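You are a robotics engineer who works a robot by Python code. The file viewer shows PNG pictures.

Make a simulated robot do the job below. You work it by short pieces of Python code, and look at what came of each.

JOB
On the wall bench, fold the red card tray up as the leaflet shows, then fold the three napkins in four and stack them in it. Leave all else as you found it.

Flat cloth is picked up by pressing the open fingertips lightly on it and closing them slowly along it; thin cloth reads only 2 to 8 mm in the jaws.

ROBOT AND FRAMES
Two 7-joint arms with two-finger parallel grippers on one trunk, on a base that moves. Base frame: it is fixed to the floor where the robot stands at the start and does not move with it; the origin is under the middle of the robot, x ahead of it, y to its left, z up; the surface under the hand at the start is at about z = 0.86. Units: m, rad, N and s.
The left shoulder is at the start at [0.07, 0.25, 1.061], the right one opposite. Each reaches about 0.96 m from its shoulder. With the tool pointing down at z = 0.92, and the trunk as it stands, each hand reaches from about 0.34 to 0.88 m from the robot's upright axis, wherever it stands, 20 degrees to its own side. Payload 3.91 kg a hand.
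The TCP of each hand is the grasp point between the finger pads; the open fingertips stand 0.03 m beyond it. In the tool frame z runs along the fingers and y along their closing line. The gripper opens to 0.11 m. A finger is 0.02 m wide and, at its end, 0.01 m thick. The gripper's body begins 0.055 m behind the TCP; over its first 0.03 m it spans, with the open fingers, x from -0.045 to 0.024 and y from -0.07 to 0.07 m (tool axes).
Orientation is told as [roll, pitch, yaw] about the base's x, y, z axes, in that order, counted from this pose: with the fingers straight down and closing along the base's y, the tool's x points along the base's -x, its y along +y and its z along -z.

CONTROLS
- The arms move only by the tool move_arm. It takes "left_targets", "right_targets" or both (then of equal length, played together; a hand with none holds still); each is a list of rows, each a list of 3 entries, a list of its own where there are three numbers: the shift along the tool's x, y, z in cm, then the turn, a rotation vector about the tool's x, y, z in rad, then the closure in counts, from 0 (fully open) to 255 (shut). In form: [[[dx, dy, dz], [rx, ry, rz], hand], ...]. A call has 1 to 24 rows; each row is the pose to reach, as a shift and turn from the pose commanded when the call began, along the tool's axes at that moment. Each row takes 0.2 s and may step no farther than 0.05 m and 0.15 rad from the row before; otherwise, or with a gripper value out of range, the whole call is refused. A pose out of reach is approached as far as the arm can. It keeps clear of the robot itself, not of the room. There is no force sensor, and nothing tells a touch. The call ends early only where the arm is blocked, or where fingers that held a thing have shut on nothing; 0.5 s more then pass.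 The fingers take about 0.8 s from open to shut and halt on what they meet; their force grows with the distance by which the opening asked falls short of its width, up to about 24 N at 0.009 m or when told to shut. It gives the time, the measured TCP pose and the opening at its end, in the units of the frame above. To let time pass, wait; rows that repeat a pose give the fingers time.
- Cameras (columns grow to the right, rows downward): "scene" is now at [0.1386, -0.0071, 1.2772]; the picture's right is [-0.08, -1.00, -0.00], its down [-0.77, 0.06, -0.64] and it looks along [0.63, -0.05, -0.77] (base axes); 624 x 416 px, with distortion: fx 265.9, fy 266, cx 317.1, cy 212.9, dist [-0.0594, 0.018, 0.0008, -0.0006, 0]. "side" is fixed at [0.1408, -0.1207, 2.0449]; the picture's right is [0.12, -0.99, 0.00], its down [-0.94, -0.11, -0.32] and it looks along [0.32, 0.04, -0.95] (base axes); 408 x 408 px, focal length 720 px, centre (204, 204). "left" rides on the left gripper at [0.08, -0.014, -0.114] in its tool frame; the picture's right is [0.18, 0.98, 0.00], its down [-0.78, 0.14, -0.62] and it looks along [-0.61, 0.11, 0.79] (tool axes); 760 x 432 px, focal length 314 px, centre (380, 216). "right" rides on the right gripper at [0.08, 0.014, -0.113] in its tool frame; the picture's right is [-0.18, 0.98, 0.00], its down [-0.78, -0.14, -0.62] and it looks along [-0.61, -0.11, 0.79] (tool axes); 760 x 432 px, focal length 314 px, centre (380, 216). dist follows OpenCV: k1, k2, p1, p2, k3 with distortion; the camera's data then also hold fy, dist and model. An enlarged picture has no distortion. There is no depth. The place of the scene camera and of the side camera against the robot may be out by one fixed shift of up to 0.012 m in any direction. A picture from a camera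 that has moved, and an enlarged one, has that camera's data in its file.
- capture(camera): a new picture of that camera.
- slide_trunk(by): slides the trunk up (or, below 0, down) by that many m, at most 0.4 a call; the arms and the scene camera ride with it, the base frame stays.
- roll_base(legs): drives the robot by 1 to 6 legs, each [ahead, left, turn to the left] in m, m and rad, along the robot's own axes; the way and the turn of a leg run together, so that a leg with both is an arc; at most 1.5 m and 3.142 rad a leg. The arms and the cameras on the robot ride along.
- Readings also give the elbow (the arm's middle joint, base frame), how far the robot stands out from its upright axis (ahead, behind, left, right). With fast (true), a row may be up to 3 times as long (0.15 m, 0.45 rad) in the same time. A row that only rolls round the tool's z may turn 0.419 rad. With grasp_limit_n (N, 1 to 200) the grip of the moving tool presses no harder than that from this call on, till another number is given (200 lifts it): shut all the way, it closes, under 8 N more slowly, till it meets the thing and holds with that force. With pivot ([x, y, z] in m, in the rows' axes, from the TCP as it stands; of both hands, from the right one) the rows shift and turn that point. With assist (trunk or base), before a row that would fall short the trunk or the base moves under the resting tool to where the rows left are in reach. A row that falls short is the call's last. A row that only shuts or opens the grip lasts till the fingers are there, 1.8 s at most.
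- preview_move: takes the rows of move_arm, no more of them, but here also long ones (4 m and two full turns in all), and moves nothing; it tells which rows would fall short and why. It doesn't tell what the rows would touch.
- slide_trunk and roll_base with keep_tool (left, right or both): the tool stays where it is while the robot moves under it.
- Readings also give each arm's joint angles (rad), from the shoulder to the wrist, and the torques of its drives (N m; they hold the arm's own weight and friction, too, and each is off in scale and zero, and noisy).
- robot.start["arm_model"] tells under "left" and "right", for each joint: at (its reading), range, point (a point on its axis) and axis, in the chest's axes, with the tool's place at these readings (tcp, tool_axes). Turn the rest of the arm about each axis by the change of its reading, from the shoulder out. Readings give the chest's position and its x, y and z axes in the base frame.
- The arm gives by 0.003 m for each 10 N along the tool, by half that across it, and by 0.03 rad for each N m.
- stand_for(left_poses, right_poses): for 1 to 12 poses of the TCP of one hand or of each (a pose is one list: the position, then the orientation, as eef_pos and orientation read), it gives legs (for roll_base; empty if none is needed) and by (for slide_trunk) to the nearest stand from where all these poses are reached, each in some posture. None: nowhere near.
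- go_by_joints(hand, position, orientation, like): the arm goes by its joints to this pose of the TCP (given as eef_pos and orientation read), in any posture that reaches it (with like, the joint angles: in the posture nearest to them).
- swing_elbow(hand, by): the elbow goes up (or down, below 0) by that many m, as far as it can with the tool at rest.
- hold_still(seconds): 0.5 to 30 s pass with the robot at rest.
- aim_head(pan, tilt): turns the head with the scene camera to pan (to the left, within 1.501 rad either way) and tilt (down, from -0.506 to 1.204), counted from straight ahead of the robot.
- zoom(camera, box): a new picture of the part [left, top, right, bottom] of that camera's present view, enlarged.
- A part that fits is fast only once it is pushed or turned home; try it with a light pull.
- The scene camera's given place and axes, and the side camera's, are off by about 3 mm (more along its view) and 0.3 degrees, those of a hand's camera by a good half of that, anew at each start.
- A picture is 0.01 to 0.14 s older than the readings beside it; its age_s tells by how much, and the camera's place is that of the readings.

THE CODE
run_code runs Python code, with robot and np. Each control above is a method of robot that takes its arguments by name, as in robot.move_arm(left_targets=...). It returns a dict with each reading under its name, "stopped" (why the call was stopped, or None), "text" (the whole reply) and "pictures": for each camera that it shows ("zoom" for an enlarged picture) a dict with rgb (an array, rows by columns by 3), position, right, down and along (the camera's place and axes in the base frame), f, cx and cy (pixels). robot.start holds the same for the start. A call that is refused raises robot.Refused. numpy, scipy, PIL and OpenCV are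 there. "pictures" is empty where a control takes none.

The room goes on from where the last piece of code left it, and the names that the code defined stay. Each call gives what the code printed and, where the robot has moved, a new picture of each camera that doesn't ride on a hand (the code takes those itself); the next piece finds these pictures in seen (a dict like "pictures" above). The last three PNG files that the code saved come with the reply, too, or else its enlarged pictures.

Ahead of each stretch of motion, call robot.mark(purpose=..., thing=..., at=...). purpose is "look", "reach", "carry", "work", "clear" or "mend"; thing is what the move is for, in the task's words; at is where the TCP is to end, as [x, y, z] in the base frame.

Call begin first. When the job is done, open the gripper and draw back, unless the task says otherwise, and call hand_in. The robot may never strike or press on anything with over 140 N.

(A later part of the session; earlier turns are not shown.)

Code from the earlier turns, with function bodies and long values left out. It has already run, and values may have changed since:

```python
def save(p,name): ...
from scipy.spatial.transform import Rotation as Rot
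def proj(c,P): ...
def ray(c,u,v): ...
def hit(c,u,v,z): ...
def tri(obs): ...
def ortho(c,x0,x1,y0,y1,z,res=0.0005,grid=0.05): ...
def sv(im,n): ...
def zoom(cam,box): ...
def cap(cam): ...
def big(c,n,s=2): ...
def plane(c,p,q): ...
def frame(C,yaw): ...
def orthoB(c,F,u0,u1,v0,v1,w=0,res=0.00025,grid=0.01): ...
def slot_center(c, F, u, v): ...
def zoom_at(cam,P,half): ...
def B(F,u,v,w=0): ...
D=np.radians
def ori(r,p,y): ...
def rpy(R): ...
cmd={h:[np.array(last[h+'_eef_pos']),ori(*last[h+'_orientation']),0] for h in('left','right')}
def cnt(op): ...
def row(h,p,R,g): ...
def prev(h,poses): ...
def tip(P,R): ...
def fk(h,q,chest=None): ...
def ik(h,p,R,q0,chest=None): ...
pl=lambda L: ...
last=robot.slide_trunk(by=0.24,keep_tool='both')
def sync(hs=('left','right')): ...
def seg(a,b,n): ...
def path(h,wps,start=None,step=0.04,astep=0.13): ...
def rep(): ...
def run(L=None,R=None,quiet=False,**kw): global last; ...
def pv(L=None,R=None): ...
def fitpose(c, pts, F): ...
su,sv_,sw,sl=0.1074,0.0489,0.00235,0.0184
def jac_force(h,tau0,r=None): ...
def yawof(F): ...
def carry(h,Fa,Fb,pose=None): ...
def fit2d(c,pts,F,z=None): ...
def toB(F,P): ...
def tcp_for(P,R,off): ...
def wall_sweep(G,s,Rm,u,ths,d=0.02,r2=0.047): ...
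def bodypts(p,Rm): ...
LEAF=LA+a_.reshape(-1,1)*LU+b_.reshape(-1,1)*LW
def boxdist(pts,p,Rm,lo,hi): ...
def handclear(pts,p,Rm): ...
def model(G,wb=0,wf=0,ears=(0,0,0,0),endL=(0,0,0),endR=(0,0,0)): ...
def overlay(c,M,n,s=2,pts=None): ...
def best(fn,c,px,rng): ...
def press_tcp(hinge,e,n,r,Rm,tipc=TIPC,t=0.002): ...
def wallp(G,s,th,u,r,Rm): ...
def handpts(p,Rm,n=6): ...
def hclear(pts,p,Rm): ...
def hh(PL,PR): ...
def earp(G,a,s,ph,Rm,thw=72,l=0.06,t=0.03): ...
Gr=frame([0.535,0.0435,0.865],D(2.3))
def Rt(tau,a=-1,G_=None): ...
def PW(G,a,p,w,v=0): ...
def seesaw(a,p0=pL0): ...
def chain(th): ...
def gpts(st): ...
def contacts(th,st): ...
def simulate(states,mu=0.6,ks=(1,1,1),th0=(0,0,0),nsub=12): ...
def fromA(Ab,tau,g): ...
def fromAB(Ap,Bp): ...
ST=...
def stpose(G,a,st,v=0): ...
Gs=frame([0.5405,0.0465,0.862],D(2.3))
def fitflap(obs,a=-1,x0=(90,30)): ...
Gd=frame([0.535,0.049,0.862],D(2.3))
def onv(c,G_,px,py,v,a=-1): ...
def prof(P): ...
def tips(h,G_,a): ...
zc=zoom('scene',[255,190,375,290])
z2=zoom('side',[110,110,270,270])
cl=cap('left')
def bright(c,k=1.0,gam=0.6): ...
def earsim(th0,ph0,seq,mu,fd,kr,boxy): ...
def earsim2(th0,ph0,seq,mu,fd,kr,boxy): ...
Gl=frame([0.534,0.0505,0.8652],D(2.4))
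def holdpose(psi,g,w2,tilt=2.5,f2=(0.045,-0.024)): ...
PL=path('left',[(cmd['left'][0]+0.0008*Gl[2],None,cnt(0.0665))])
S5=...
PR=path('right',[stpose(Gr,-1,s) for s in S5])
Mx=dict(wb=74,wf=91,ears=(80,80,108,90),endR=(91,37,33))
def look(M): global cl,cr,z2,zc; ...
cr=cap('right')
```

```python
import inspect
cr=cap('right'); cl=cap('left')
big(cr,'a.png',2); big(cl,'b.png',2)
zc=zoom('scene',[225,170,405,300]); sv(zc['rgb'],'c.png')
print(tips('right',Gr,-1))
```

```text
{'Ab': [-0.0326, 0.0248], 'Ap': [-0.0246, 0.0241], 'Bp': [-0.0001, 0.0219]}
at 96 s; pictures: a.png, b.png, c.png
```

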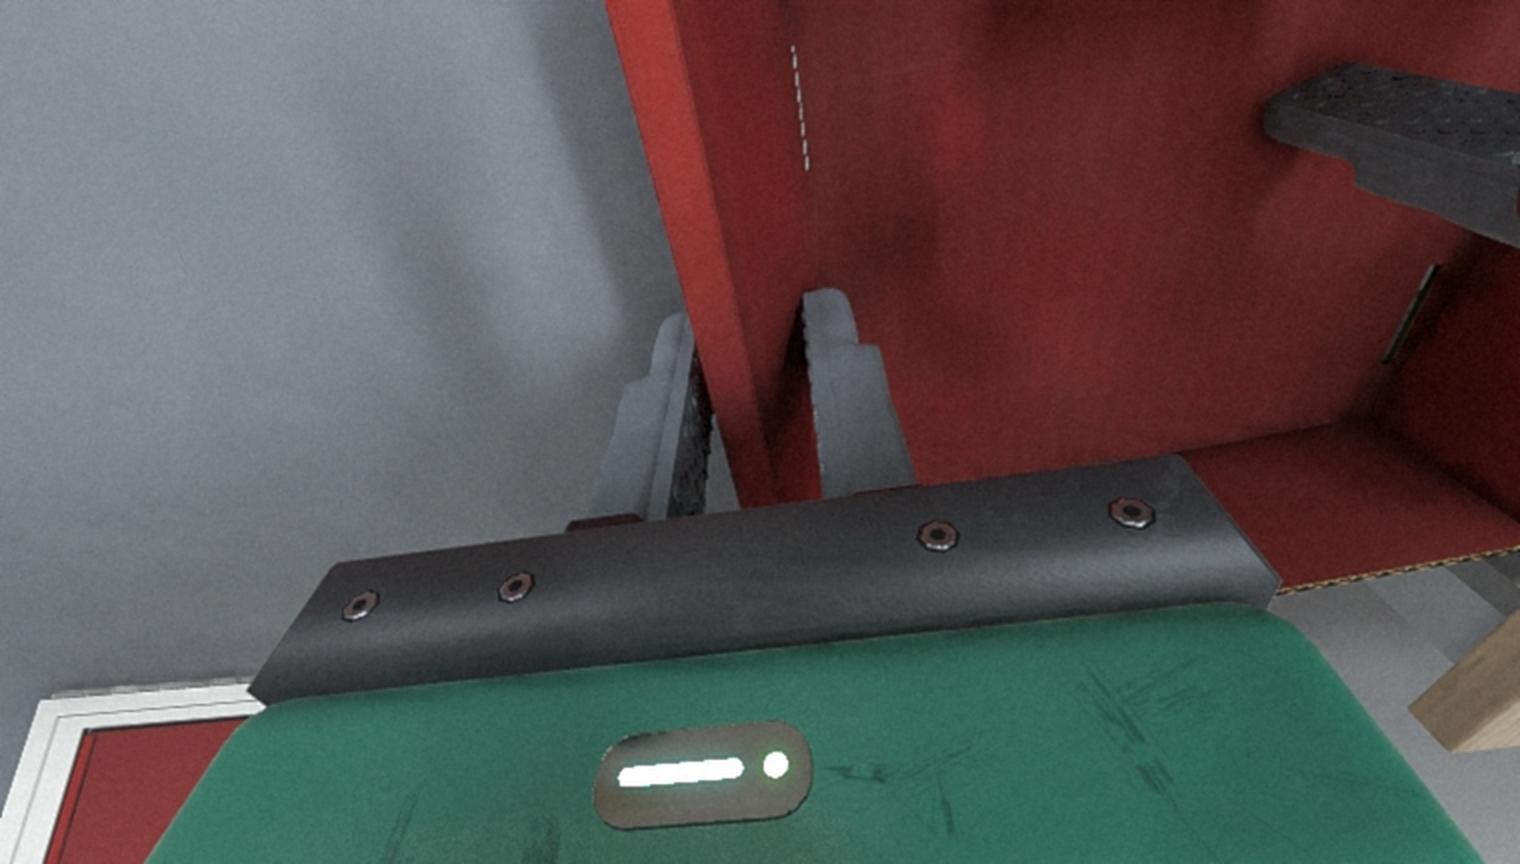

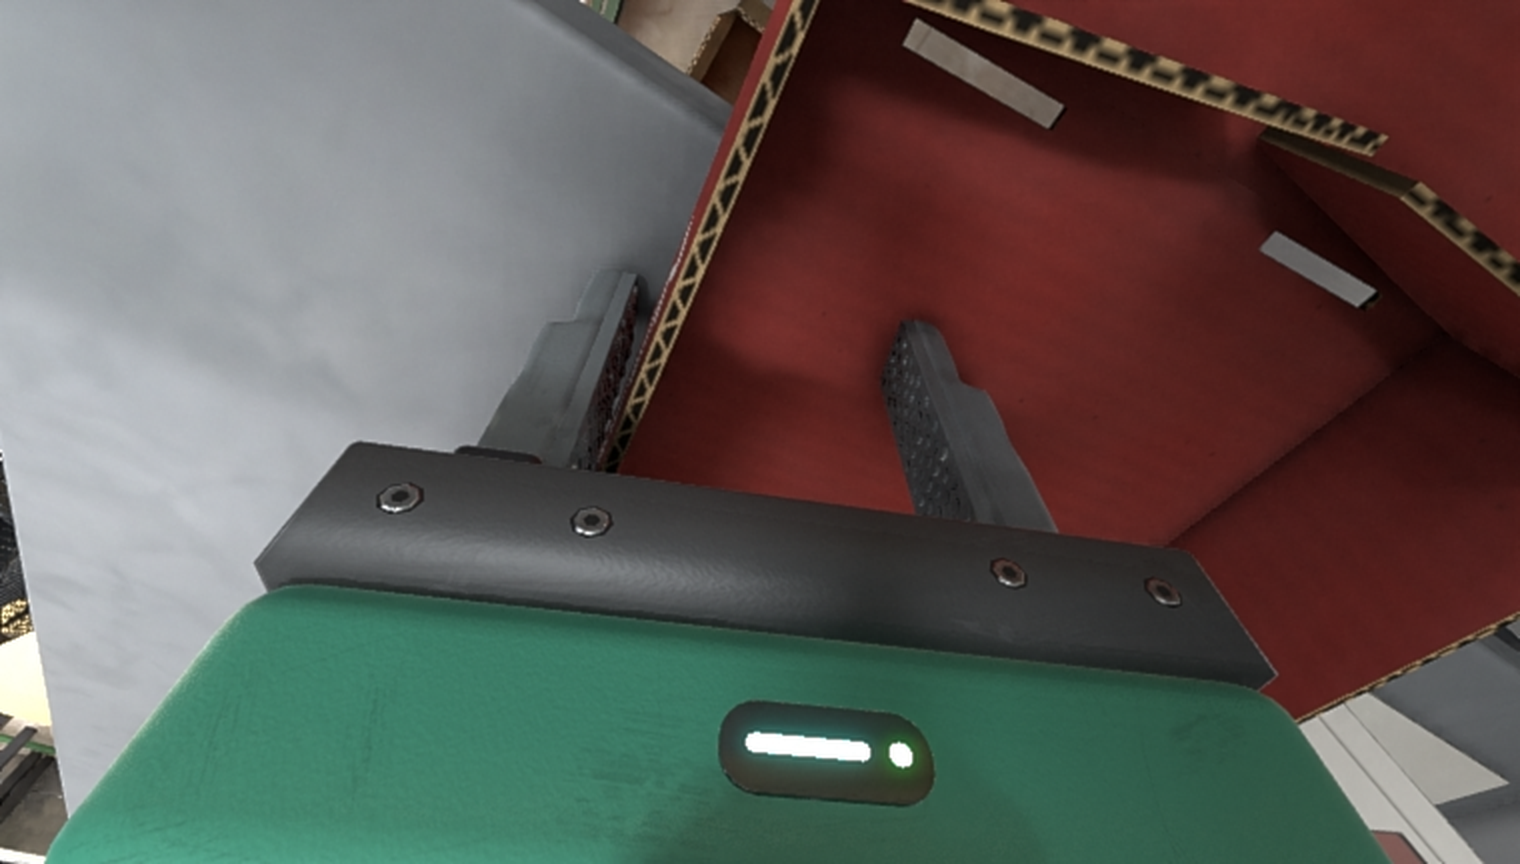

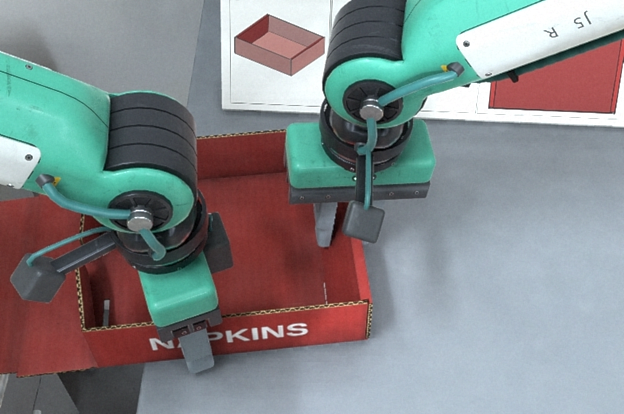

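```python
sts=[fromAB((-0.016,0.021),(0.002,0.020)),fromAB((-0.012,0.021),(0.002,0.021)),(-0.0035,0.021,0,0.006),(-0.0033,0.021,0,0.0)]
PR=path('right',[stpose(Gr,-1,s) for s in sts])
robot.mark(purpose='work',thing='right inner wall of the red card tray',at=list(map(float,PR[-1][0])))
run(R=PR)
print(tips('right',Gr,-1))
cr=cap('right'); big(cr,'a.png',2)
zc=zoom('scene',[225,170,405,300]); sv(zc['rgb'],'c.png')
```

```text
["right joints allow a turn about the tool's z of: [4.887, -1.047]"]
left [0.4719 0.0829 0.8956] err mm [ 0.  -0.7  6.7] rpy [ -1.5  -0.4 -73.9] aerr 1.13 open 0.0655
    q [ 1.62  0.38 -2.23  1.89 -1.72  0.94 -2.9 ] tau [15.   4.8  1.1 -1.8  0.4  0.5 -0.1]
right [ 0.5372 -0.0621  0.919 ] err mm [-0.9  6.3  3. ] rpy [ 1.  -0.4  2.4] aerr 1.11 open 0.0207
    q [ 1.68  0.3  -2.23  1.72 -1.55  0.92 -1.81] tau [28.2  4.   2.4 -0.7 -0.4  1.6 -0.2]
t 96.6 stopped None chest [0.0033, 0.0008, 1.2975]
{'Ab': [-0.0285, 0.0243], 'Ap': [-0.0205, 0.0242], 'Bp': [0.0002, 0.0238]}
at 97 s; pictures: scene, side, a.png, c.png
```

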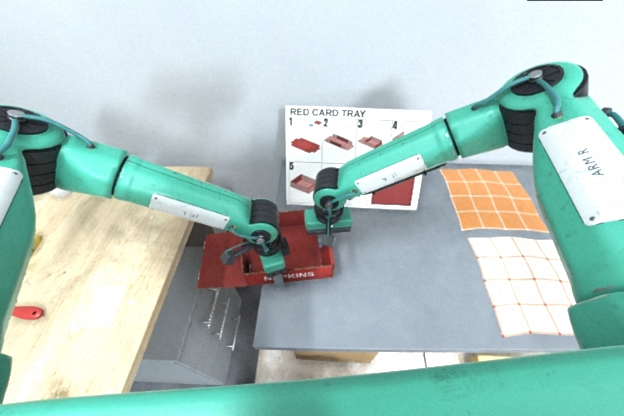

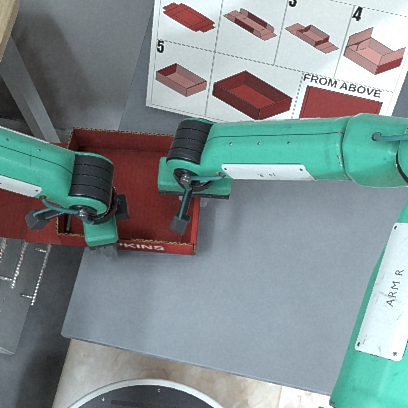

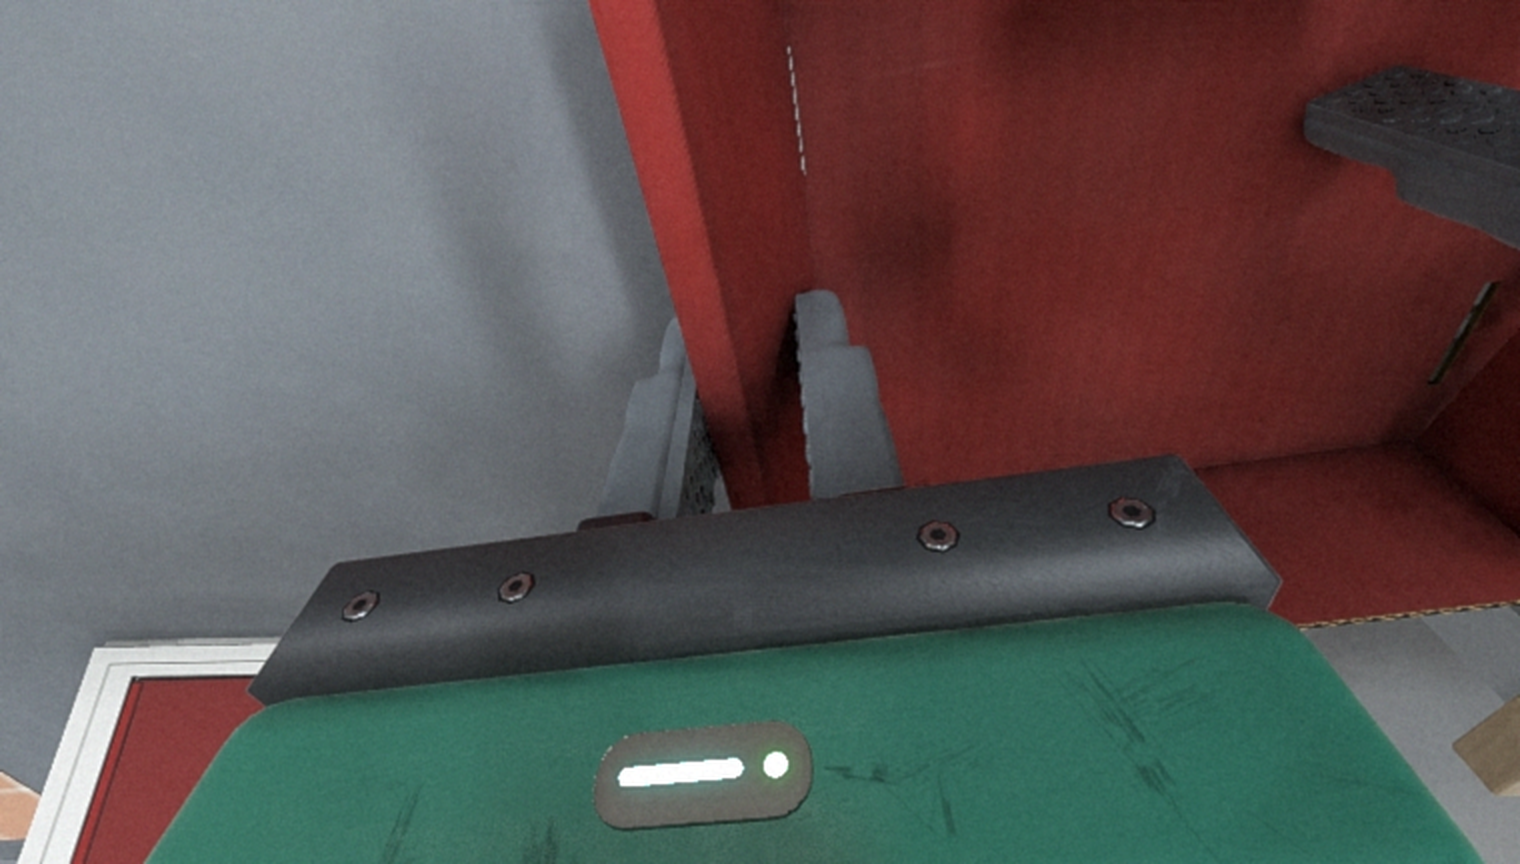

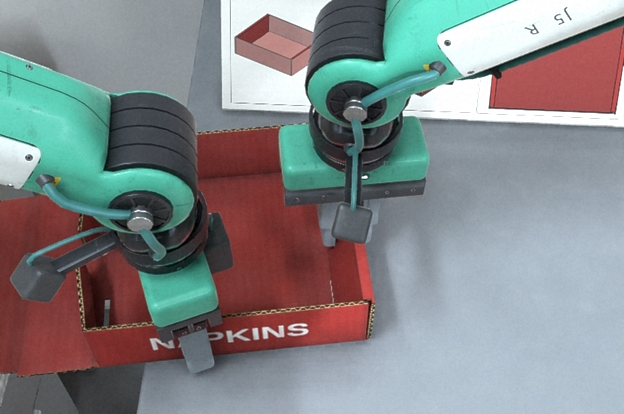

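```python
z1=zoom('right',[290,0,480,130]); sv(bright(z1) if isinstance(bright(z1),np.ndarray) else bright(z1)['rgb'],'a.png')
z3=zoom('scene',[305,235,350,285]); sv(z3['rgb'],'b.png')
z4=zoom('side',[160,190,230,265]); big(z4,'c.png',2)
```

```text
at 97 s; pictures: a.png, b.png, c.png
```

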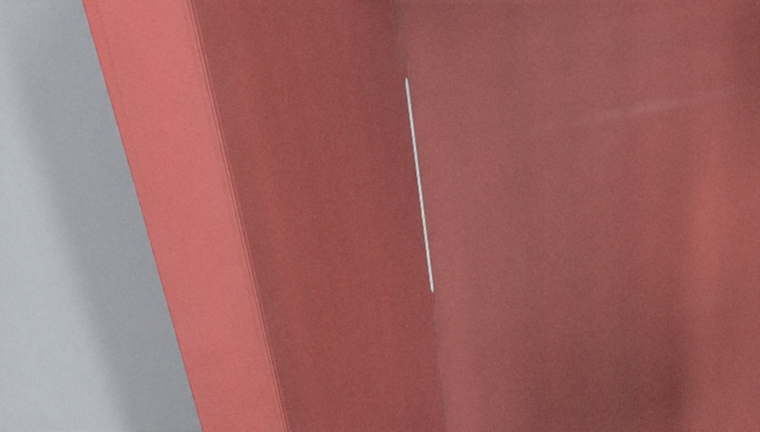

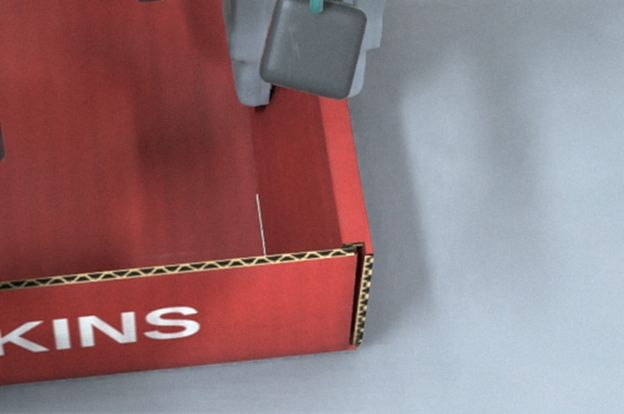

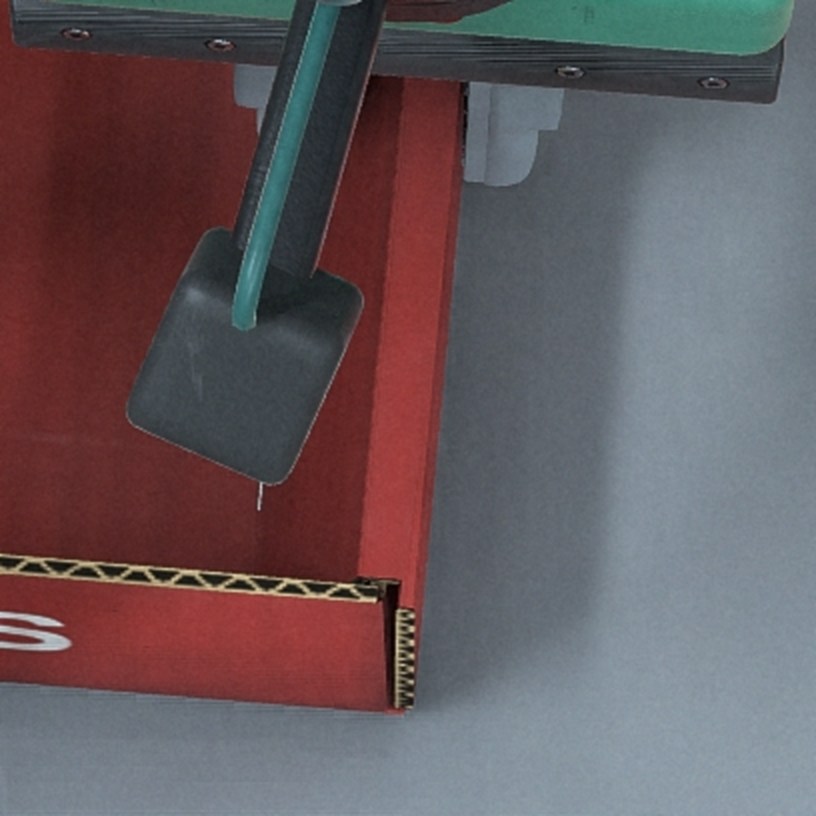

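```python
def pw(G,P,a=-1):
    q=toB(G,P); return np.array([a*q[0]-0.114,q[1],q[2]]).round(4)
for nm,c,G,pts in (('right',z1,Gr,[('tab0',406,79,0),('tab1',432,291,0),('spineOut',203,430,0.0635),('spineIn',287,430,0.0635),('spineOut',82,0,0.0635),('spineIn',190,0,0.0635)]),
               ('scene',z3,Gs,[('tab0',257,194,0),('tab1',265,254,0),('spineOut',372,254,0.0635),('spineIn',342,243,0.0635),('base corner',362,346,0),('nearwall base',0,383,0)]),
               ('side',z4,Gd,[('tab',259/2,508/2,0),('spineOut',415/2,608/2,0.0635),('spineIn',359/2,575/2,0.0635),('base corner',413/2,710/2,0),('spineOut',461/2,85/2,0.0635),('spineIn',403/2,80/2,0.0635)])):
    for n,u,v,w in pts:
        print(nm,n,pw(G,hit(c,u,v,G[0][2]+w)))
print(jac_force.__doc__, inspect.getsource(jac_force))
```

```text
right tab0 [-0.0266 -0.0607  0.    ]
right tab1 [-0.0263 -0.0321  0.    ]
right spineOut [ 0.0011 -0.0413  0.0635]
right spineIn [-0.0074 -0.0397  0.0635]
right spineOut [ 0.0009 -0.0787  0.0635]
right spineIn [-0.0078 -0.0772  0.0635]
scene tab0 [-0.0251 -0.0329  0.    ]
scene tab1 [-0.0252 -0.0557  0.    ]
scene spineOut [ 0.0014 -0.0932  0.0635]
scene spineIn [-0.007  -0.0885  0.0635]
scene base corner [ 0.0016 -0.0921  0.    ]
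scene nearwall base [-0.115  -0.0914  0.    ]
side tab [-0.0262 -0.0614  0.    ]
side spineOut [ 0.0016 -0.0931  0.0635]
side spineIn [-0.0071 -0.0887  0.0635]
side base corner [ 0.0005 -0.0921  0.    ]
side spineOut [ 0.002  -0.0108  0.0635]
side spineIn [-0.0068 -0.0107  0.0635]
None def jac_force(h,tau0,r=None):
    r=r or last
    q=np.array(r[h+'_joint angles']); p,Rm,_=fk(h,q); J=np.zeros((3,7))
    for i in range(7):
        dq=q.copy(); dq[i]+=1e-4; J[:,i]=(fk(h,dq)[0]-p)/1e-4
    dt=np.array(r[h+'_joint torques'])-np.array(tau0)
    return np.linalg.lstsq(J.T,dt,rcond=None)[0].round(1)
at 97 s; pictures: none, as the robot has not moved
```

```python
sts=[(-0.0115,0.020,0,0.027),(-0.0125,0.013,0,0.029),(-0.0125,0.007,0,0.029),(-0.009,0.007,0,0.0),(-0.006,0.009,0,0.0),(-0.004,0.011,0,0.0)]
PR=path('right',[stpose(Gr,-1,s) for s in sts])
robot.mark(purpose='work',thing='right inner wall of the red card tray',at=list(map(float,PR[-1][0])))
run(R=PR)
print(tips('right',Gr,-1))
cr=cap('right'); big(cr,'a.png',2)
z3=zoom('scene',[305,235,350,285]); sv(z3['rgb'],'b.png')
z1=zoom('right',[290,0,480,130]); sv(bright(z1)['rgb'],'c.png')
```

```text
["right joints allow a turn about the tool's z of: [4.887, -1.047]"]
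left [0.472  0.0831 0.8956] err mm [ 0.1 -0.5  6.7] rpy [ -1.3  -0.2 -73.8] aerr 1.22 open 0.066
    q [ 1.63  0.38 -2.23  1.89 -1.72  0.94 -2.89] tau [13.7  1.8  2.5 -1.8  0.5 -0.4 -0.1]
right [ 0.5373 -0.0665  0.9084] err mm [-0.8  1.2  2.4] rpy [0.2 0.  2.1] aerr 0.29 open 0.0092
    q [ 1.64  0.33 -2.18  1.71 -1.59  0.97 -1.8 ] tau [28.2  0.7  5.3  0.8  0.2 -0.3 -0.1]
t 98.6 stopped None chest [0.003, -0.0004, 1.2947]
{'Ab': [-0.0179, 0.0135], 'Ap': [-0.0099, 0.0134], 'Bp': [-0.0007, 0.0134]}
at 99 s; pictures: scene, side, a.png, b.png, c.png
```

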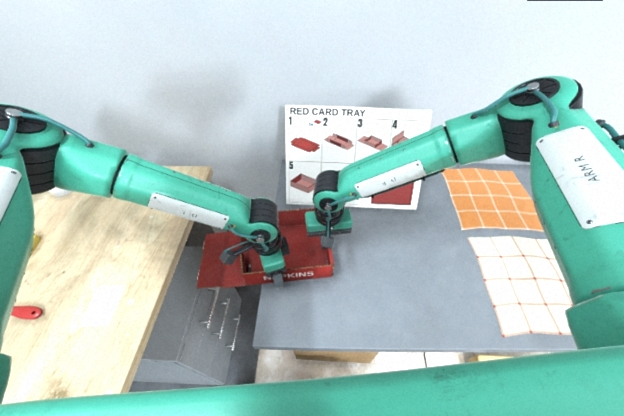

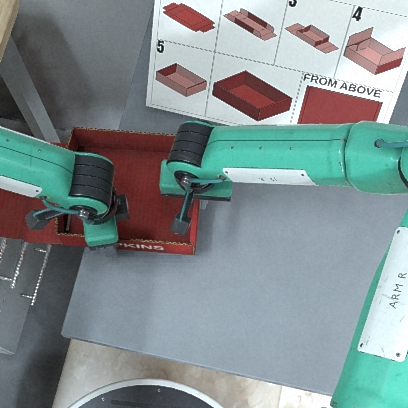

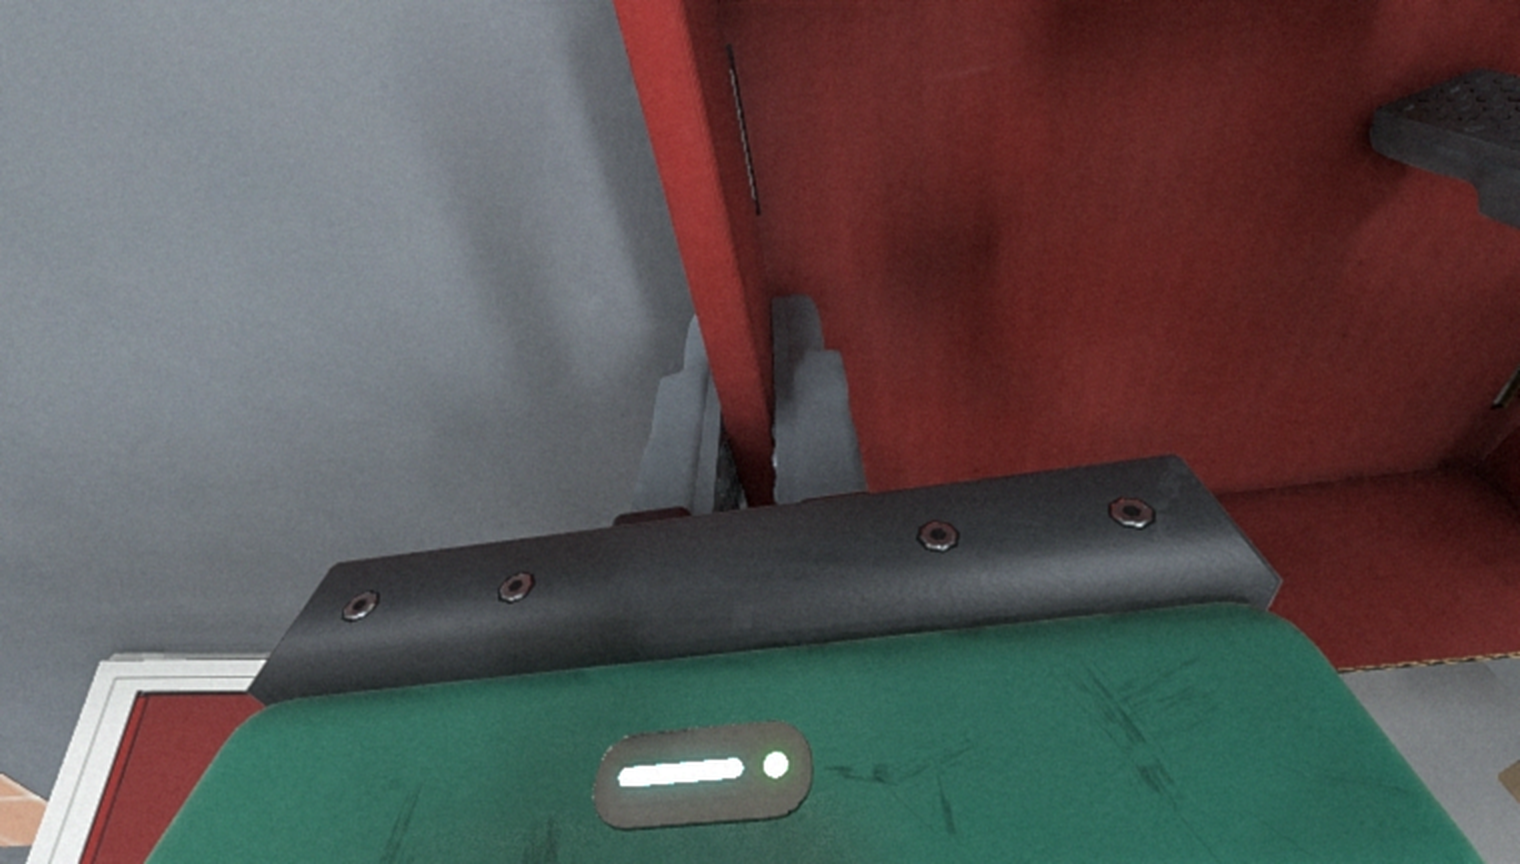

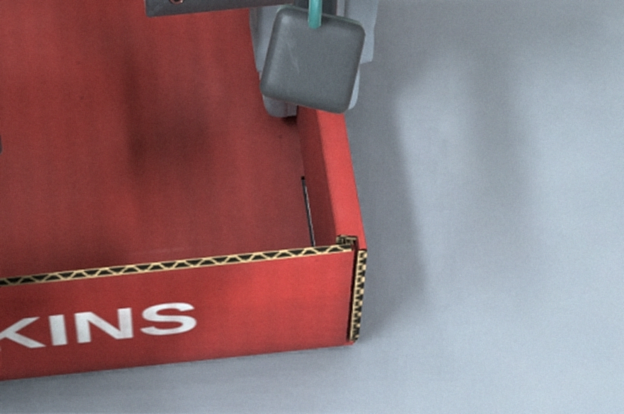

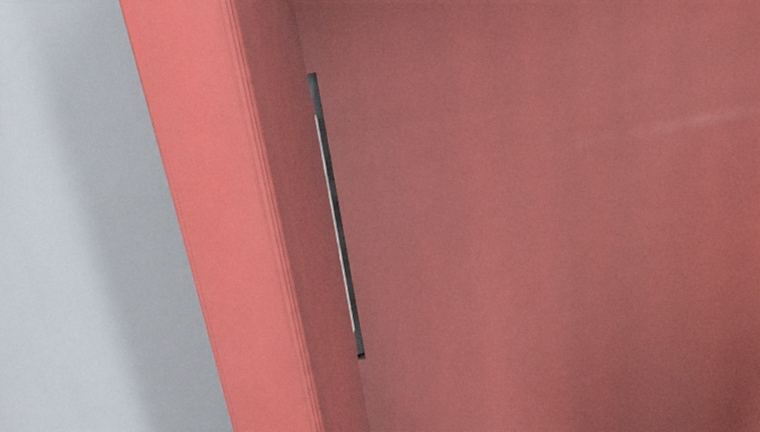

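```python
print(last['text'])
z1=zoom('right',[315,10,442,120]); sv(bright(z1)['rgb'],'a.png')
z3=zoom('scene',[318,250,340,275]); sv(z3['rgb'],'b.png')
z4=zoom('side',[170,205,215,260]); big(z4,'c.png',2)
```

```text
time_s: 98.6
left_eef_pos: [0.472, 0.0831, 0.8956]
left_orientation: [-0.023, -0.004, -1.288]
left_opening: 0.066
left_joint angles: [1.627, 0.38, -2.229, 1.894, -1.719, 0.942, -2.894]
left_joint torques: [13.66, 1.79, 2.46, -1.8, 0.54, -0.41, -0.14]
left_elbow: [0.4471, 0.384, 1.304]
right_eef_pos: [0.5373, -0.0665, 0.9084]
right_orientation: [0.004, 0.0, 0.037]
right_opening: 0.0092
right_joint angles: [1.635, 0.326, -2.185, 1.71, -1.593, 0.97, -1.805]
right_joint torques: [28.15, 0.69, 5.28, 0.82, 0.2, -0.34, -0.06]
right_elbow: [0.454, -0.363, 1.3082]
right joints allow a turn about the tool's z of: [4.887, -1.047]
trunk travel left (down, up): [-0.731, 0.209]
robot x, y, heading: [-0.0007, 0.0003, 0.002]
stands out: [0.58, 0.29, 0.46, 0.44]
chest position: [0.003, -0.0004, 1.2947]
chest axes: [[1.0, 0.0001, -0.0023], [-0.0001, 1.0, 0.0003], [0.0023, -0.0003, 1.0]]
head pan, tilt: [-0.077, 0.878]
at 99 s; pictures: a.png, b.png, c.png
```

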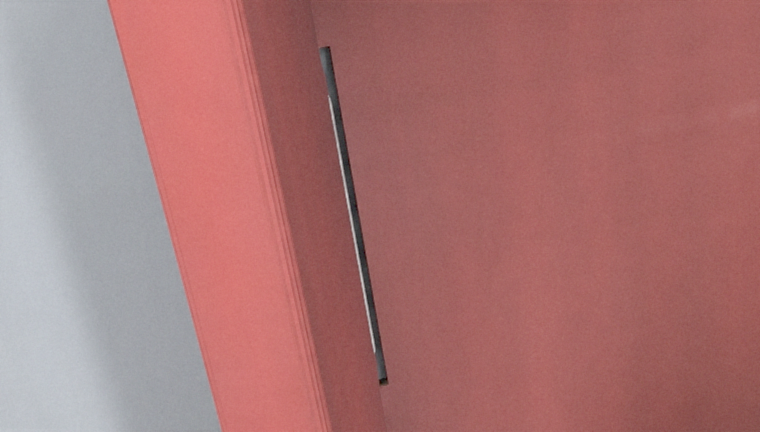

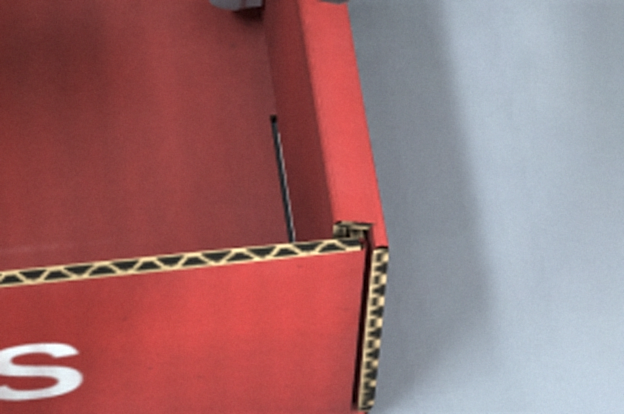

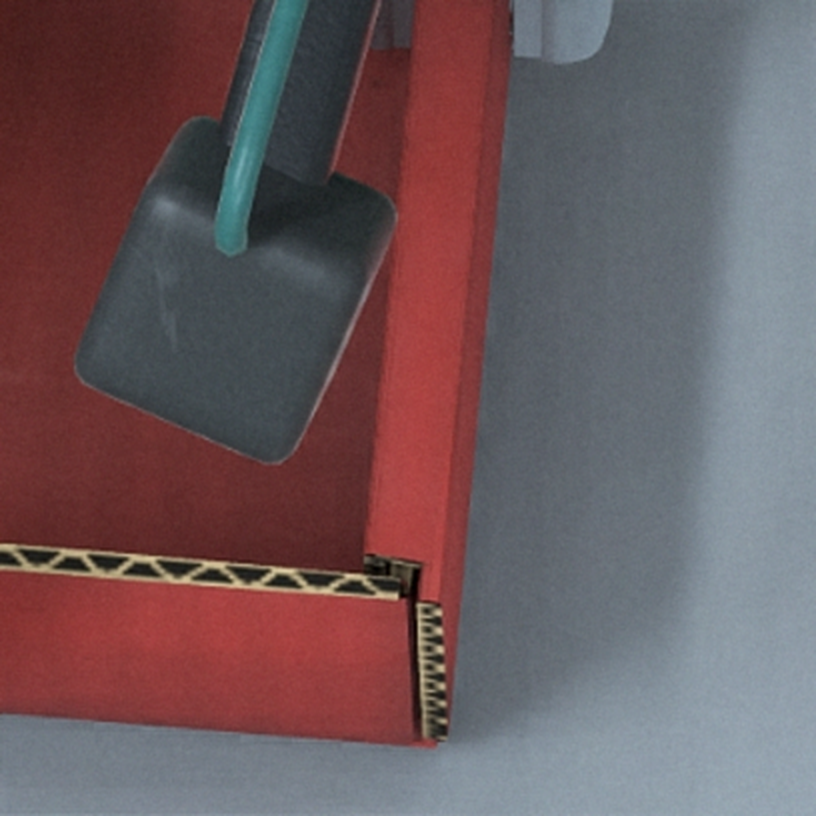

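```python
dT=np.array([-0.008,-0.13,0])
Gr0,Gl0,Gs0,Gd0=Gr,Gl,Gs,Gd
sh=lambda G,d:frame(G[0]+d,yawof(G))
Gl1=sh(Gl,dT); Gr1=sh(Gr,dT)
p0,R0,g0=cmd['left']
hov=stpose(Gl1,1,(0.165,0.045,43,0))
print(hov[0])
up=(p0+np.array([0,0,0.092]),R0,cnt(0.07))
PL=path('left',[(p0+np.array([0,0,0.02]),R0,cnt(0.07)),up])
# turn on the way, staying high till the ears are passed
n=12
from scipy.spatial.transform import Slerp
sl=Slerp([0,1],Rot.from_matrix([R0,hov[1]]))
t0=up[0]+0.03*R0[:,2]; t1=hov[0]+0.03*hov[1][:,2]
for i in range(1,n+1):
    s=i/n; Rm=sl(s).as_matrix(); T=t0+(t1-t0)*s; T[2]=t0[2]+0.012*np.sin(np.pi*s)+(t1[2]-t0[2])*s**3
    PL.append((tip(T,Rm),Rm,cnt(0.07*(1-min(1,1.4*s)))))
pr,Rr,gr=cmd['right']
PR=[(pr,Rr,255)]*2+[(pr+np.array([0,0,0.0012]),Rr,255),(pr+np.array([0,0.001,0.0025]),Rr,255)]
for i in range(1,9):
    s=i/8; e=0.5-0.5*np.cos(np.pi*s); PR.append((pr+np.array([0,0.001,0.0025])+dT*e,Rr,255))
PR+=[(pr+np.array([0,0.001,0.0])+dT,Rr,255),(pr+np.array([0,0.001,-0.002])+dT,Rr,255)]
print(len(PL),len(PR),hh(PL,PR)); pv(PL,PR)
print([round(float(handclear(LEAF,p,Rm)),3) for p,Rm,g in PR[::3]])
# rest of the way for the left hand
sts=[(0.14,-0.012,43,0),ST[1],ST[2],fromA((0.074,0.056),45,0),fromA((0.052,0.095),46,0.03),fromA((0.006,0.110),47,0.06),fromAB((-0.034,0.098),(0.007,0.05)),fromAB((-0.048,0.054),(0.003,0.035)),(-0.004,0.008,0,0)]
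pv(PL[::2]+[stpose(Gl1,1,s) for s in sts])
```

```text
[0.51335514 0.21874279 0.93186775]
15 14 [0.04  0.045 0.046 0.059 0.079 0.105 0.14  0.177 0.215 0.248 0.276 0.295
 0.31  0.325 0.341]
left 15 left hand would fall short: row 5, 6, 7, 8, 9, 10, 11, 12, 13, 14, 15 (row 5: joint 7 at its end (1 is at the shoulder); short by 0.009 m and 0.052 rad; another posture of the arm reaches the last pose; with assist the robot looks for a place from which the rows are in reach)
right 14 every row is in reach
[0.139, 0.141, 0.138, 0.134, 0.131]
left 17 left hand would fall short: row 3, 4, 5, 6, 7, 8, 9, 10, 11, 12, 13, 14, 15, 16, 17 (row 3: joint 7 at its end (1 is at the shoulder); short by 0.009 m and 0.052 rad; another posture of the arm reaches the last pose; with assist the robot looks for a place from which the rows are in reach)
at 99 s; pictures: scene, side
```

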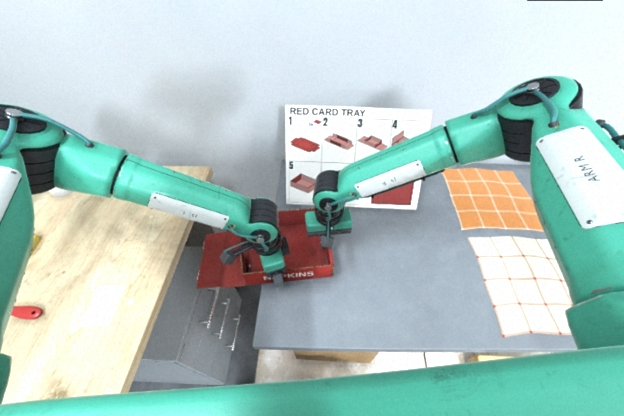

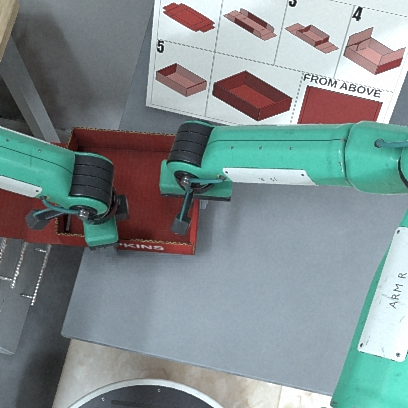

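```python
for h in('left','right'):
    m=robot.start['arm_model'][h]
    print(h,[ (j['range']) for j in m['joints']] if 'joints' in m else m)
def ikpath(h,P):
    q=np.array(last[h+'_joint angles']); out=[]
    for p,Rm,g in P:
        r=ik(h,p,Rm,q); q=r[0] if isinstance(r,tuple) else r; out.append(q)
    return np.array(out)
try: print(ikpath('left',PL).round(2))
except Exception as e: print(e)
```

```text
left {'at': [2.1012, 0.65432, -1.69611, 1.69559, -1.13237, 1.71897, -2.09335], 'range': [[-1.15192, 2.96706], [-0.40143, 2.56563], [-2.56563, 2.56563], [0.03491, 2.51327], [-2.86234, 2.86234], [-2.00713, 2.00713], [-3.00197, 3.00197]], 'point': [[0.0663, 0.175, 0.0005], [0.0663, 0.2506, 0.0004], [0.1482, 0.3237, 0.0488], [0.3512, 0.4784, 0.1658], [0.4246, 0.3871, 0.1918], [0.5489, 0.1715, 0.2292], [0.5492, 0.1717, 0.1742]], 'axis': [[0.0, -1.0, 0.0006], [-0.5088, 0.0005, 0.8609], [-0.683, -0.6089, -0.4034], [0.4394, 0.0986, -0.8929], [-0.4938, 0.8568, -0.1484], [0.8659, 0.5001, 0.0059], [-0.0054, -0.0023, 1.0]], 'slides': [False, False, False, False, False, False, False], 'tcp': [0.5499, 0.172, 0.0392], 'tool_axes': [[-1.0, -0.0011, -0.0054], [-0.0012, 1.0, 0.0023], [0.0054, 0.0023, -1.0]]}
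right {'at': [2.36195, 1.08123, -1.96873, 1.98653, -1.12347, 1.71322, -2.27923], 'range': [[-1.15192, 2.96706], [-0.40143, 2.56563], [-2.56563, 2.56563], [0.03491, 2.51327], [-2.86234, 2.86234], [-2.00713, 2.00713], [-3.00197, 3.00197]], 'point': [[0.0663, -0.1738, 0.0007], [0.0663, -0.2494, 0.0007], [0.1058, -0.3552, 0.041], [0.215, -0.5936, 0.1413], [0.3038, -0.5171, 0.1674], [0.4651, -0.3276, 0.2043], [0.4655, -0.3276, 0.1493]], 'axis': [[0.0, -1.0, 0.0006], [0.7136, -0.0004, -0.7006], [0.3295, -0.8823, 0.3361], [-0.4183, 0.1828, 0.8897], [0.6413, 0.7531, 0.1468], [-0.7609, 0.6488, -0.0048], [0.0069, 0.0006, -1.0]], 'slides': [False, False, False, False, False, False, False], 'tcp': [0.4664, -0.3275, 0.0143], 'tool_axes': [[-1.0, -0.0023, -0.0069], [-0.0023, 1.0, 0.0006], [0.0069, 0.0006, -1.0]]}
[[ 1.64  0.39 -2.21  1.89 -1.66  0.96 -2.93]
 [ 1.7   0.41 -2.18  1.94 -1.61  1.   -2.95]
 [ 1.74  0.45 -2.12  1.97 -1.57  1.07 -2.95]
 [ 1.78  0.48 -2.17  2.01 -1.57  0.97 -2.95]
 [ 1.84  0.51 -2.25  2.03 -1.57  0.86 -2.95]
 [ 1.91  0.52 -2.35  2.06 -1.57  0.72 -2.95]
 [ 1.98  0.51 -2.46  2.08 -1.57  0.57 -2.95]
 [ 2.    0.53 -2.52  2.09 -1.6   0.47 -2.95]
 [ 1.98  0.6  -2.52  2.1  -1.66  0.44 -2.95]
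 [ 1.96  0.66 -2.52  2.1  -1.71  0.4  -2.95]
 [ 1.93  0.71 -2.52  2.1  -1.77  0.35 -2.95]
 [ 1.9   0.76 -2.52  2.08 -1.82  0.3  -2.95]
 [ 1.85  0.81 -2.52  2.07 -1.88  0.23 -2.95]
 [ 1.81  0.85 -2.52  2.04 -1.93  0.16 -2.95]
 [ 1.76  0.88 -2.52  2.   -1.99  0.07 -2.95]]
at 99 s; pictures: none, as the robot has not moved
```

```python
def mkPL(G,tau,n=14):
    hov=stpose(G,1,(0.165,0.045,tau,0))
    y0=np.degrees(rpy(R0)[2]) if abs(rpy(R0)[2])<3.2 else rpy(R0)[2]
    y1=np.degrees(yawof(G))
    P=[(p0+np.array([0,0,0.02]),R0,cnt(0.07)),(p0+np.array([0,0,0.056]),R0,cnt(0.07)),(p0+np.array([0,0,0.092]),ori(D(-1),0,D(y0+3)),cnt(0.07))]
    t0=P[-1][0]+0.03*P[-1][1][:,2]; t1=hov[0]+0.03*hov[1][:,2]
    ys=[0.2,0.45,0.7,0.9,1,1,1,1,1,1]; rs=[0,0,0,0,0.06,0.22,0.39,0.55,0.7,0.85,1.0]
    # pure turns about the tool's z may be 0.419 rad a row
    ys=[0.18,0.45,0.72,0.92,1,1,1,1,1,1,1]; rs=[0,0,0,0,0.06,0.22,0.39,0.55,0.7,0.85,1.0]
    n=len(ys)
    for i in range(n):
        s=(i+1)/n; Rm=ori(D(-1+(1-tau)*rs[i]),0,D(y0+3+(y1-y0-3)*ys[i])); T=t0+(t1-t0)*s; T[2]=t0[2]+0.008*np.sin(np.pi*s)+(t1[2]-t0[2])*s**3
        P.append((tip(T,Rm),Rm,cnt(0.07*(1-min(1,1.4*s)))))
    return P
print(rpy(R0))
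for tau in (43,40,36):
    PL=mkPL(Gl1,tau)
    sts=[(0.14,-0.012,tau,0),(0.114,0.016,tau,0),(0.0978,0.0324,tau+1,0),fromA((0.074,0.056),45,0),fromA((0.052,0.095),46,0.03),fromA((0.006,0.110),47,0.06),fromAB((-0.034,0.098),(0.007,0.05)),fromAB((-0.048,0.054),(0.003,0.035)),(-0.004,0.008,0,0)]
    P=PL+[stpose(Gl1,1,s) for s in sts]
    pv(P); print(ikpath('left',P)[:,4:].round(2).T)
```

```text
[0. 0. 0.]
left 23 left hand would fall short: row 7, 8, 9, 10, 11, 12, 13, 14, 15, 16, 17, 18, 19, 20, 21, 22, 23 (row 7: joint 7 at its end (1 is at the shoulder); short by 0.004 m and 0.0 rad; another posture of the arm reaches the last pose; with assist the robot looks for a place from which the rows are in reach)
[[-1.66 -1.61 -1.55 -1.55 -1.57 -1.57 -1.57 -1.57 -1.57 -1.65 -1.74 -1.82
  -1.91 -1.99 -2.81 -2.81 -2.81 -2.81 -2.81 -2.81 -2.79 -1.57 -1.57]
 [ 0.96  1.    1.03  1.03  1.06  1.04  1.01  0.9   0.64  0.5   0.42  0.32
   0.21  0.07 -0.32 -0.28 -0.28 -0.28 -0.28 -0.28 -0.26  0.58  0.97]
 [-2.93 -2.95 -2.91 -2.94 -2.95 -2.95 -2.95 -2.95 -2.95 -2.95 -2.95 -2.95
  -2.95 -2.95 -2.13 -2.07 -2.03 -1.98 -1.94 -1.86 -1.84 -2.95 -2.95]]
left 23 left hand would fall short: row 7, 8, 9, 10, 11, 12, 13, 14, 15, 16, 17, 18, 19, 20, 21, 22, 23 (row 7: joint 7 at its end (1 is at the shoulder); short by 0.004 m and 0.0 rad; another posture of the arm reaches the last pose; with assist the robot looks for a place from which the rows are in reach)
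[[-1.66 -1.61 -1.55 -1.55 -1.57 -1.57 -1.57 -1.57 -1.57 -1.64 -1.72 -1.8
  -1.88 -1.97 -1.98 -1.9  -1.86 -2.81 -2.81 -2.81 -2.79 -1.57 -1.57]
 [ 0.96  1.    1.03  1.03  1.06  1.04  1.01  0.91  0.66  0.52  0.44  0.36
   0.25  0.13  0.03  0.06  0.05 -0.28 -0.28 -0.28 -0.26  0.58  0.97]
 [-2.93 -2.95 -2.91 -2.94 -2.95 -2.95 -2.95 -2.95 -2.95 -2.95 -2.95 -2.95
  -2.95 -2.95 -2.95 -2.95 -2.95 -1.98 -1.94 -1.86 -1.84 -2.95 -2.95]]
left 23 left hand would fall short: row 7, 8, 9, 10, 11, 12, 13, 14, 15, 16, 17, 18, 19, 20, 21, 22, 23 (row 7: joint 7 at its end (1 is at the shoulder); short by 0.004 m and 0.0 rad; another posture of the arm reaches the last pose; with assist the robot looks for a place from which the rows are in reach)
[[-1.66 -1.61 -1.55 -1.55 -1.57 -1.57 -1.57 -1.57 -1.57 -1.62 -1.7  -1.78
  -1.86 -1.93 -1.95 -1.87 -1.83 -2.81 -2.81 -2.81 -2.79 -1.57 -1.57]
 [ 0.96  1.    1.03  1.03  1.06  1.04  1.01  0.91  0.69  0.54  0.47  0.4
   0.31  0.21  0.11  0.13  0.12 -0.28 -0.28 -0.28 -0.26  0.58  0.97]
 [-2.93 -2.95 -2.91 -2.94 -2.95 -2.95 -2.95 -2.95 -2.95 -2.95 -2.95 -2.95
  -2.95 -2.95 -2.95 -2.95 -2.95 -1.98 -1.94 -1.86 -1.84 -2.95 -2.95]]
at 99 s; pictures: scene, side
```

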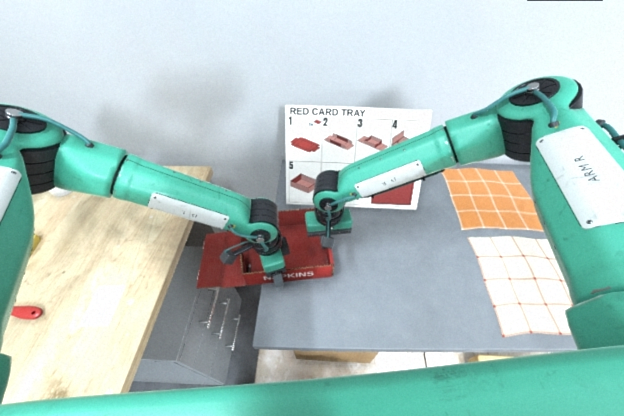

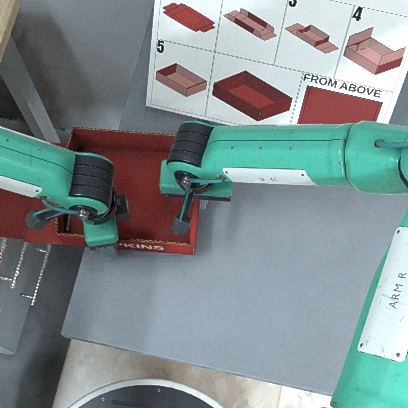

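```python
R0=np.diag([-1.,1,-1]); sl=0.018
print(np.degrees(rpy(cmd['left'][1])), rpy(cmd['left'][1]), su,sw,sv_)
# which globals do my helpers use?
import types
used=set()
for k,v in list(globals().items()):
    if isinstance(v,types.FunctionType) and v.__name__!='mkPL':
        def walk(co):
            for nme in co.co_names:
                if nme in globals() and not callable(globals()[nme]) and not isinstance(globals()[nme],types.ModuleType): used.add((nme,k))
            for c_ in co.co_consts:
                if isinstance(c_,types.CodeType): walk(c_)
        walk(v.__code__)
print(sorted({u for u,_ in used}))
```

```text
[ -2.5   0.  -73.6] [-0.04363323  0.         -1.28456233] 0.1074 0.00235 0.0489
['AM', 'Gd', 'Gl', 'Gr', 'Gs', 'HB', 'LEN', 'R0', 'RL0', 'T', 'Z', 'axe', 'cmd', 'last', 'piv', 'robot', 'sl', 'su', 'sv_', 'sw', 'x', 'z2', 'zc']
at 99 s; pictures: none, as the robot has not moved
```

```python
def mkPL(G,tau):
    pa,Ra,_=cmd['left']
    hov=stpose(G,1,(0.165,0.045,tau,0))
    P=[(pa+np.array([0,0,0.02]),Ra,cnt(0.07)),(pa+np.array([0,0,0.056]),Ra,cnt(0.07)),(pa+np.array([0,0,0.092]),ori(D(-1),0,D(-71)),cnt(0.07))]
    ta=P[-1][0]+0.03*P[-1][1][:,2]; tb=hov[0]+0.03*hov[1][:,2]
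    y1=np.degrees(yawof(G)); n=13
    for i in range(1,n+1):
        s=i/n; sy=np.sin(0.5*np.pi*s)*0.5+0.5*s; sr=0.45*s+0.55*s**2
        Rm=ori(D(-1+(1-tau)*sr),0,D(-71+(y1+71)*sy)); Tp=ta+(tb-ta)*s; Tp[2]=ta[2]+0.008*np.sin(np.pi*s)+(tb[2]-ta[2])*s**3
        P.append((tip(Tp,Rm),Rm,cnt(0.07*(1-min(1,1.4*s)))))
    return P
def steps(h,P):
    Q=[tuple(cmd[h])]+list(P)
    return max(np.linalg.norm(a[0]-b[0]) for a,b in zip(Q,Q[1:])).round(3),round(max(Rot.from_matrix(a[1].T@b[1]).magnitude() for a,b in zip(Q,Q[1:])),3)
for tau in (43,40):
    PL=mkPL(Gl1,tau); print(steps('left',PL),PL[-1][0])
    sts=[(0.14,-0.012,tau,0),ST[1],fromA((0.074,0.056),45,0),fromA((0.052,0.095),46,0.03),fromA((0.006,0.110),47,0.06),fromAB((-0.034,0.098),(0.007,0.05)),fromAB((-0.048,0.054),(0.003,0.035)),(-0.004,0.008,0,0)]
    P=PL+[stpose(Gl1,1,s) for s in sts]
    pv(P); print(ikpath('left',P)[:,4:].round(2).T)
print(hh(PL,PR))
```

```text
(np.float64(0.036), 0.13) [0.5121114  0.2184397  0.93214061]
left 24 every row is in reach
[[-1.66 -1.61 -1.58 -1.54 -1.51 -1.47 -1.44 -1.4  -1.37 -1.34 -1.31 -1.28
  -1.24 -1.18 -1.11 -1.   -1.   -1.08 -1.07 -1.07 -1.09 -1.09 -1.48 -1.45]
 [ 0.96  1.    1.04  1.04  1.03  1.02  1.    0.98  0.94  0.91  0.86  0.81
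   0.75  0.7   0.64  0.6   0.51  0.49  0.47  0.47  0.42  0.34  0.56  0.8 ]
 [-2.93 -2.95 -2.88 -2.81 -2.75 -2.69 -2.64 -2.59 -2.56 -2.53 -2.52 -2.52
  -2.54 -2.59 -2.68 -2.8  -2.84 -2.68 -2.61 -2.56 -2.49 -2.45 -1.77 -1.67]]
(np.float64(0.036), 0.129) [0.51216066 0.21726441 0.93318133]
left 24 every row is in reach
[[-1.66 -1.61 -1.58 -1.55 -1.51 -1.48 -1.45 -1.42 -1.39 -1.36 -1.34 -1.31
  -1.28 -1.23 -1.17 -1.08 -1.09 -1.09 -1.08 -1.08 -1.11 -1.11 -1.5  -1.48]
 [ 0.96  1.    1.04  1.04  1.03  1.02  1.    0.98  0.95  0.91  0.87  0.82
   0.76  0.71  0.65  0.6   0.51  0.5   0.48  0.48  0.43  0.35  0.59  0.83]
 [-2.93 -2.95 -2.88 -2.81 -2.74 -2.68 -2.63 -2.58 -2.54 -2.51 -2.49 -2.48
  -2.49 -2.53 -2.6  -2.71 -2.73 -2.67 -2.6  -2.55 -2.47 -2.44 -1.76 -1.66]]
[0.04  0.045 0.047 0.053 0.062 0.073 0.092 0.124 0.162 0.198 0.228 0.25
 0.268 0.287 0.306 0.326]
at 99 s; pictures: scene, side
```

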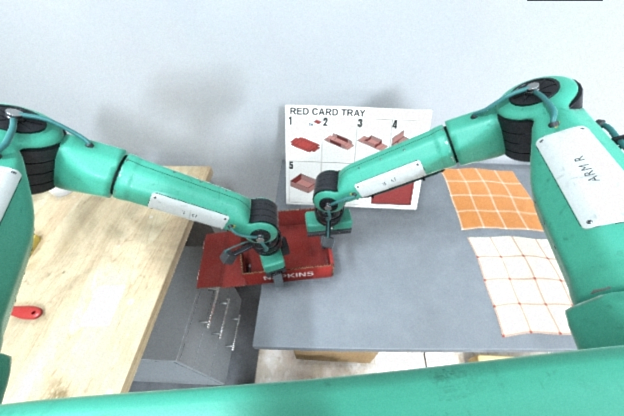

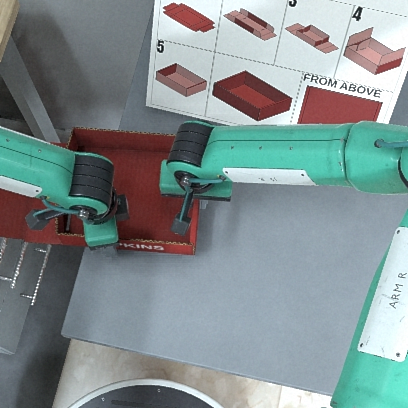

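```python
PL=mkPL(Gl1,43)
robot.mark(purpose='carry',thing='red card tray (onto the bench; left hand to its left end flap)',at=list(map(float,PR[-1][0])))
run(L=PL,R=PR)
Gl,Gr,Gs,Gd=Gl1,Gr1,frame(Gs0[0]+dT,yawof(Gs0)),frame(Gd0[0]+dT,yawof(Gd0))
cl=cap('left'); cr=cap('right')
M=dict(wb=90,wf=90,ears=(80,80,90,90),endL=(0,0,0),endR=(90,90,90))
overlay(cl,model(Gl,**M),'a.png',2)
zc=zoom('scene',[240,185,405,295]); overlay(zc,model(Gs,**M),'b.png',2)
z2=zoom('side',[60,100,300,290]); overlay(z2,model(Gd,**M),'c.png',3)
```

```text
["left joints allow a turn about the tool's z of: [0.175, -6.283]", "right joints allow a turn about the tool's z of: [5.061, -1.047]"]
left [0.5113 0.2179 0.9318] err mm [-0.8 -0.5 -0.3] rpy [-43.3  -0.2   2.1] aerr 0.46 open 0.0
    q [ 1.39  1.04 -1.95  1.85 -1.02  0.6  -2.8 ] tau [16.   4.3  8.5  0.4  0.7 -0.4 -0.1]
right [ 0.5307 -0.1955  0.9085] err mm [0.6 1.2 4.5] rpy [-0.1 -0.2  2.3] aerr 0.21 open 0.0087
    q [ 1.62  0.65 -2.18  1.84 -1.7   1.   -1.97] tau [24.2 -0.4  4.9  0.9 -0.3 -0.2  0. ]
t 103.0 stopped None chest [0.004, 0.0011, 1.2962]
at 103 s; pictures: scene, side, a.png, b.png, c.png
```

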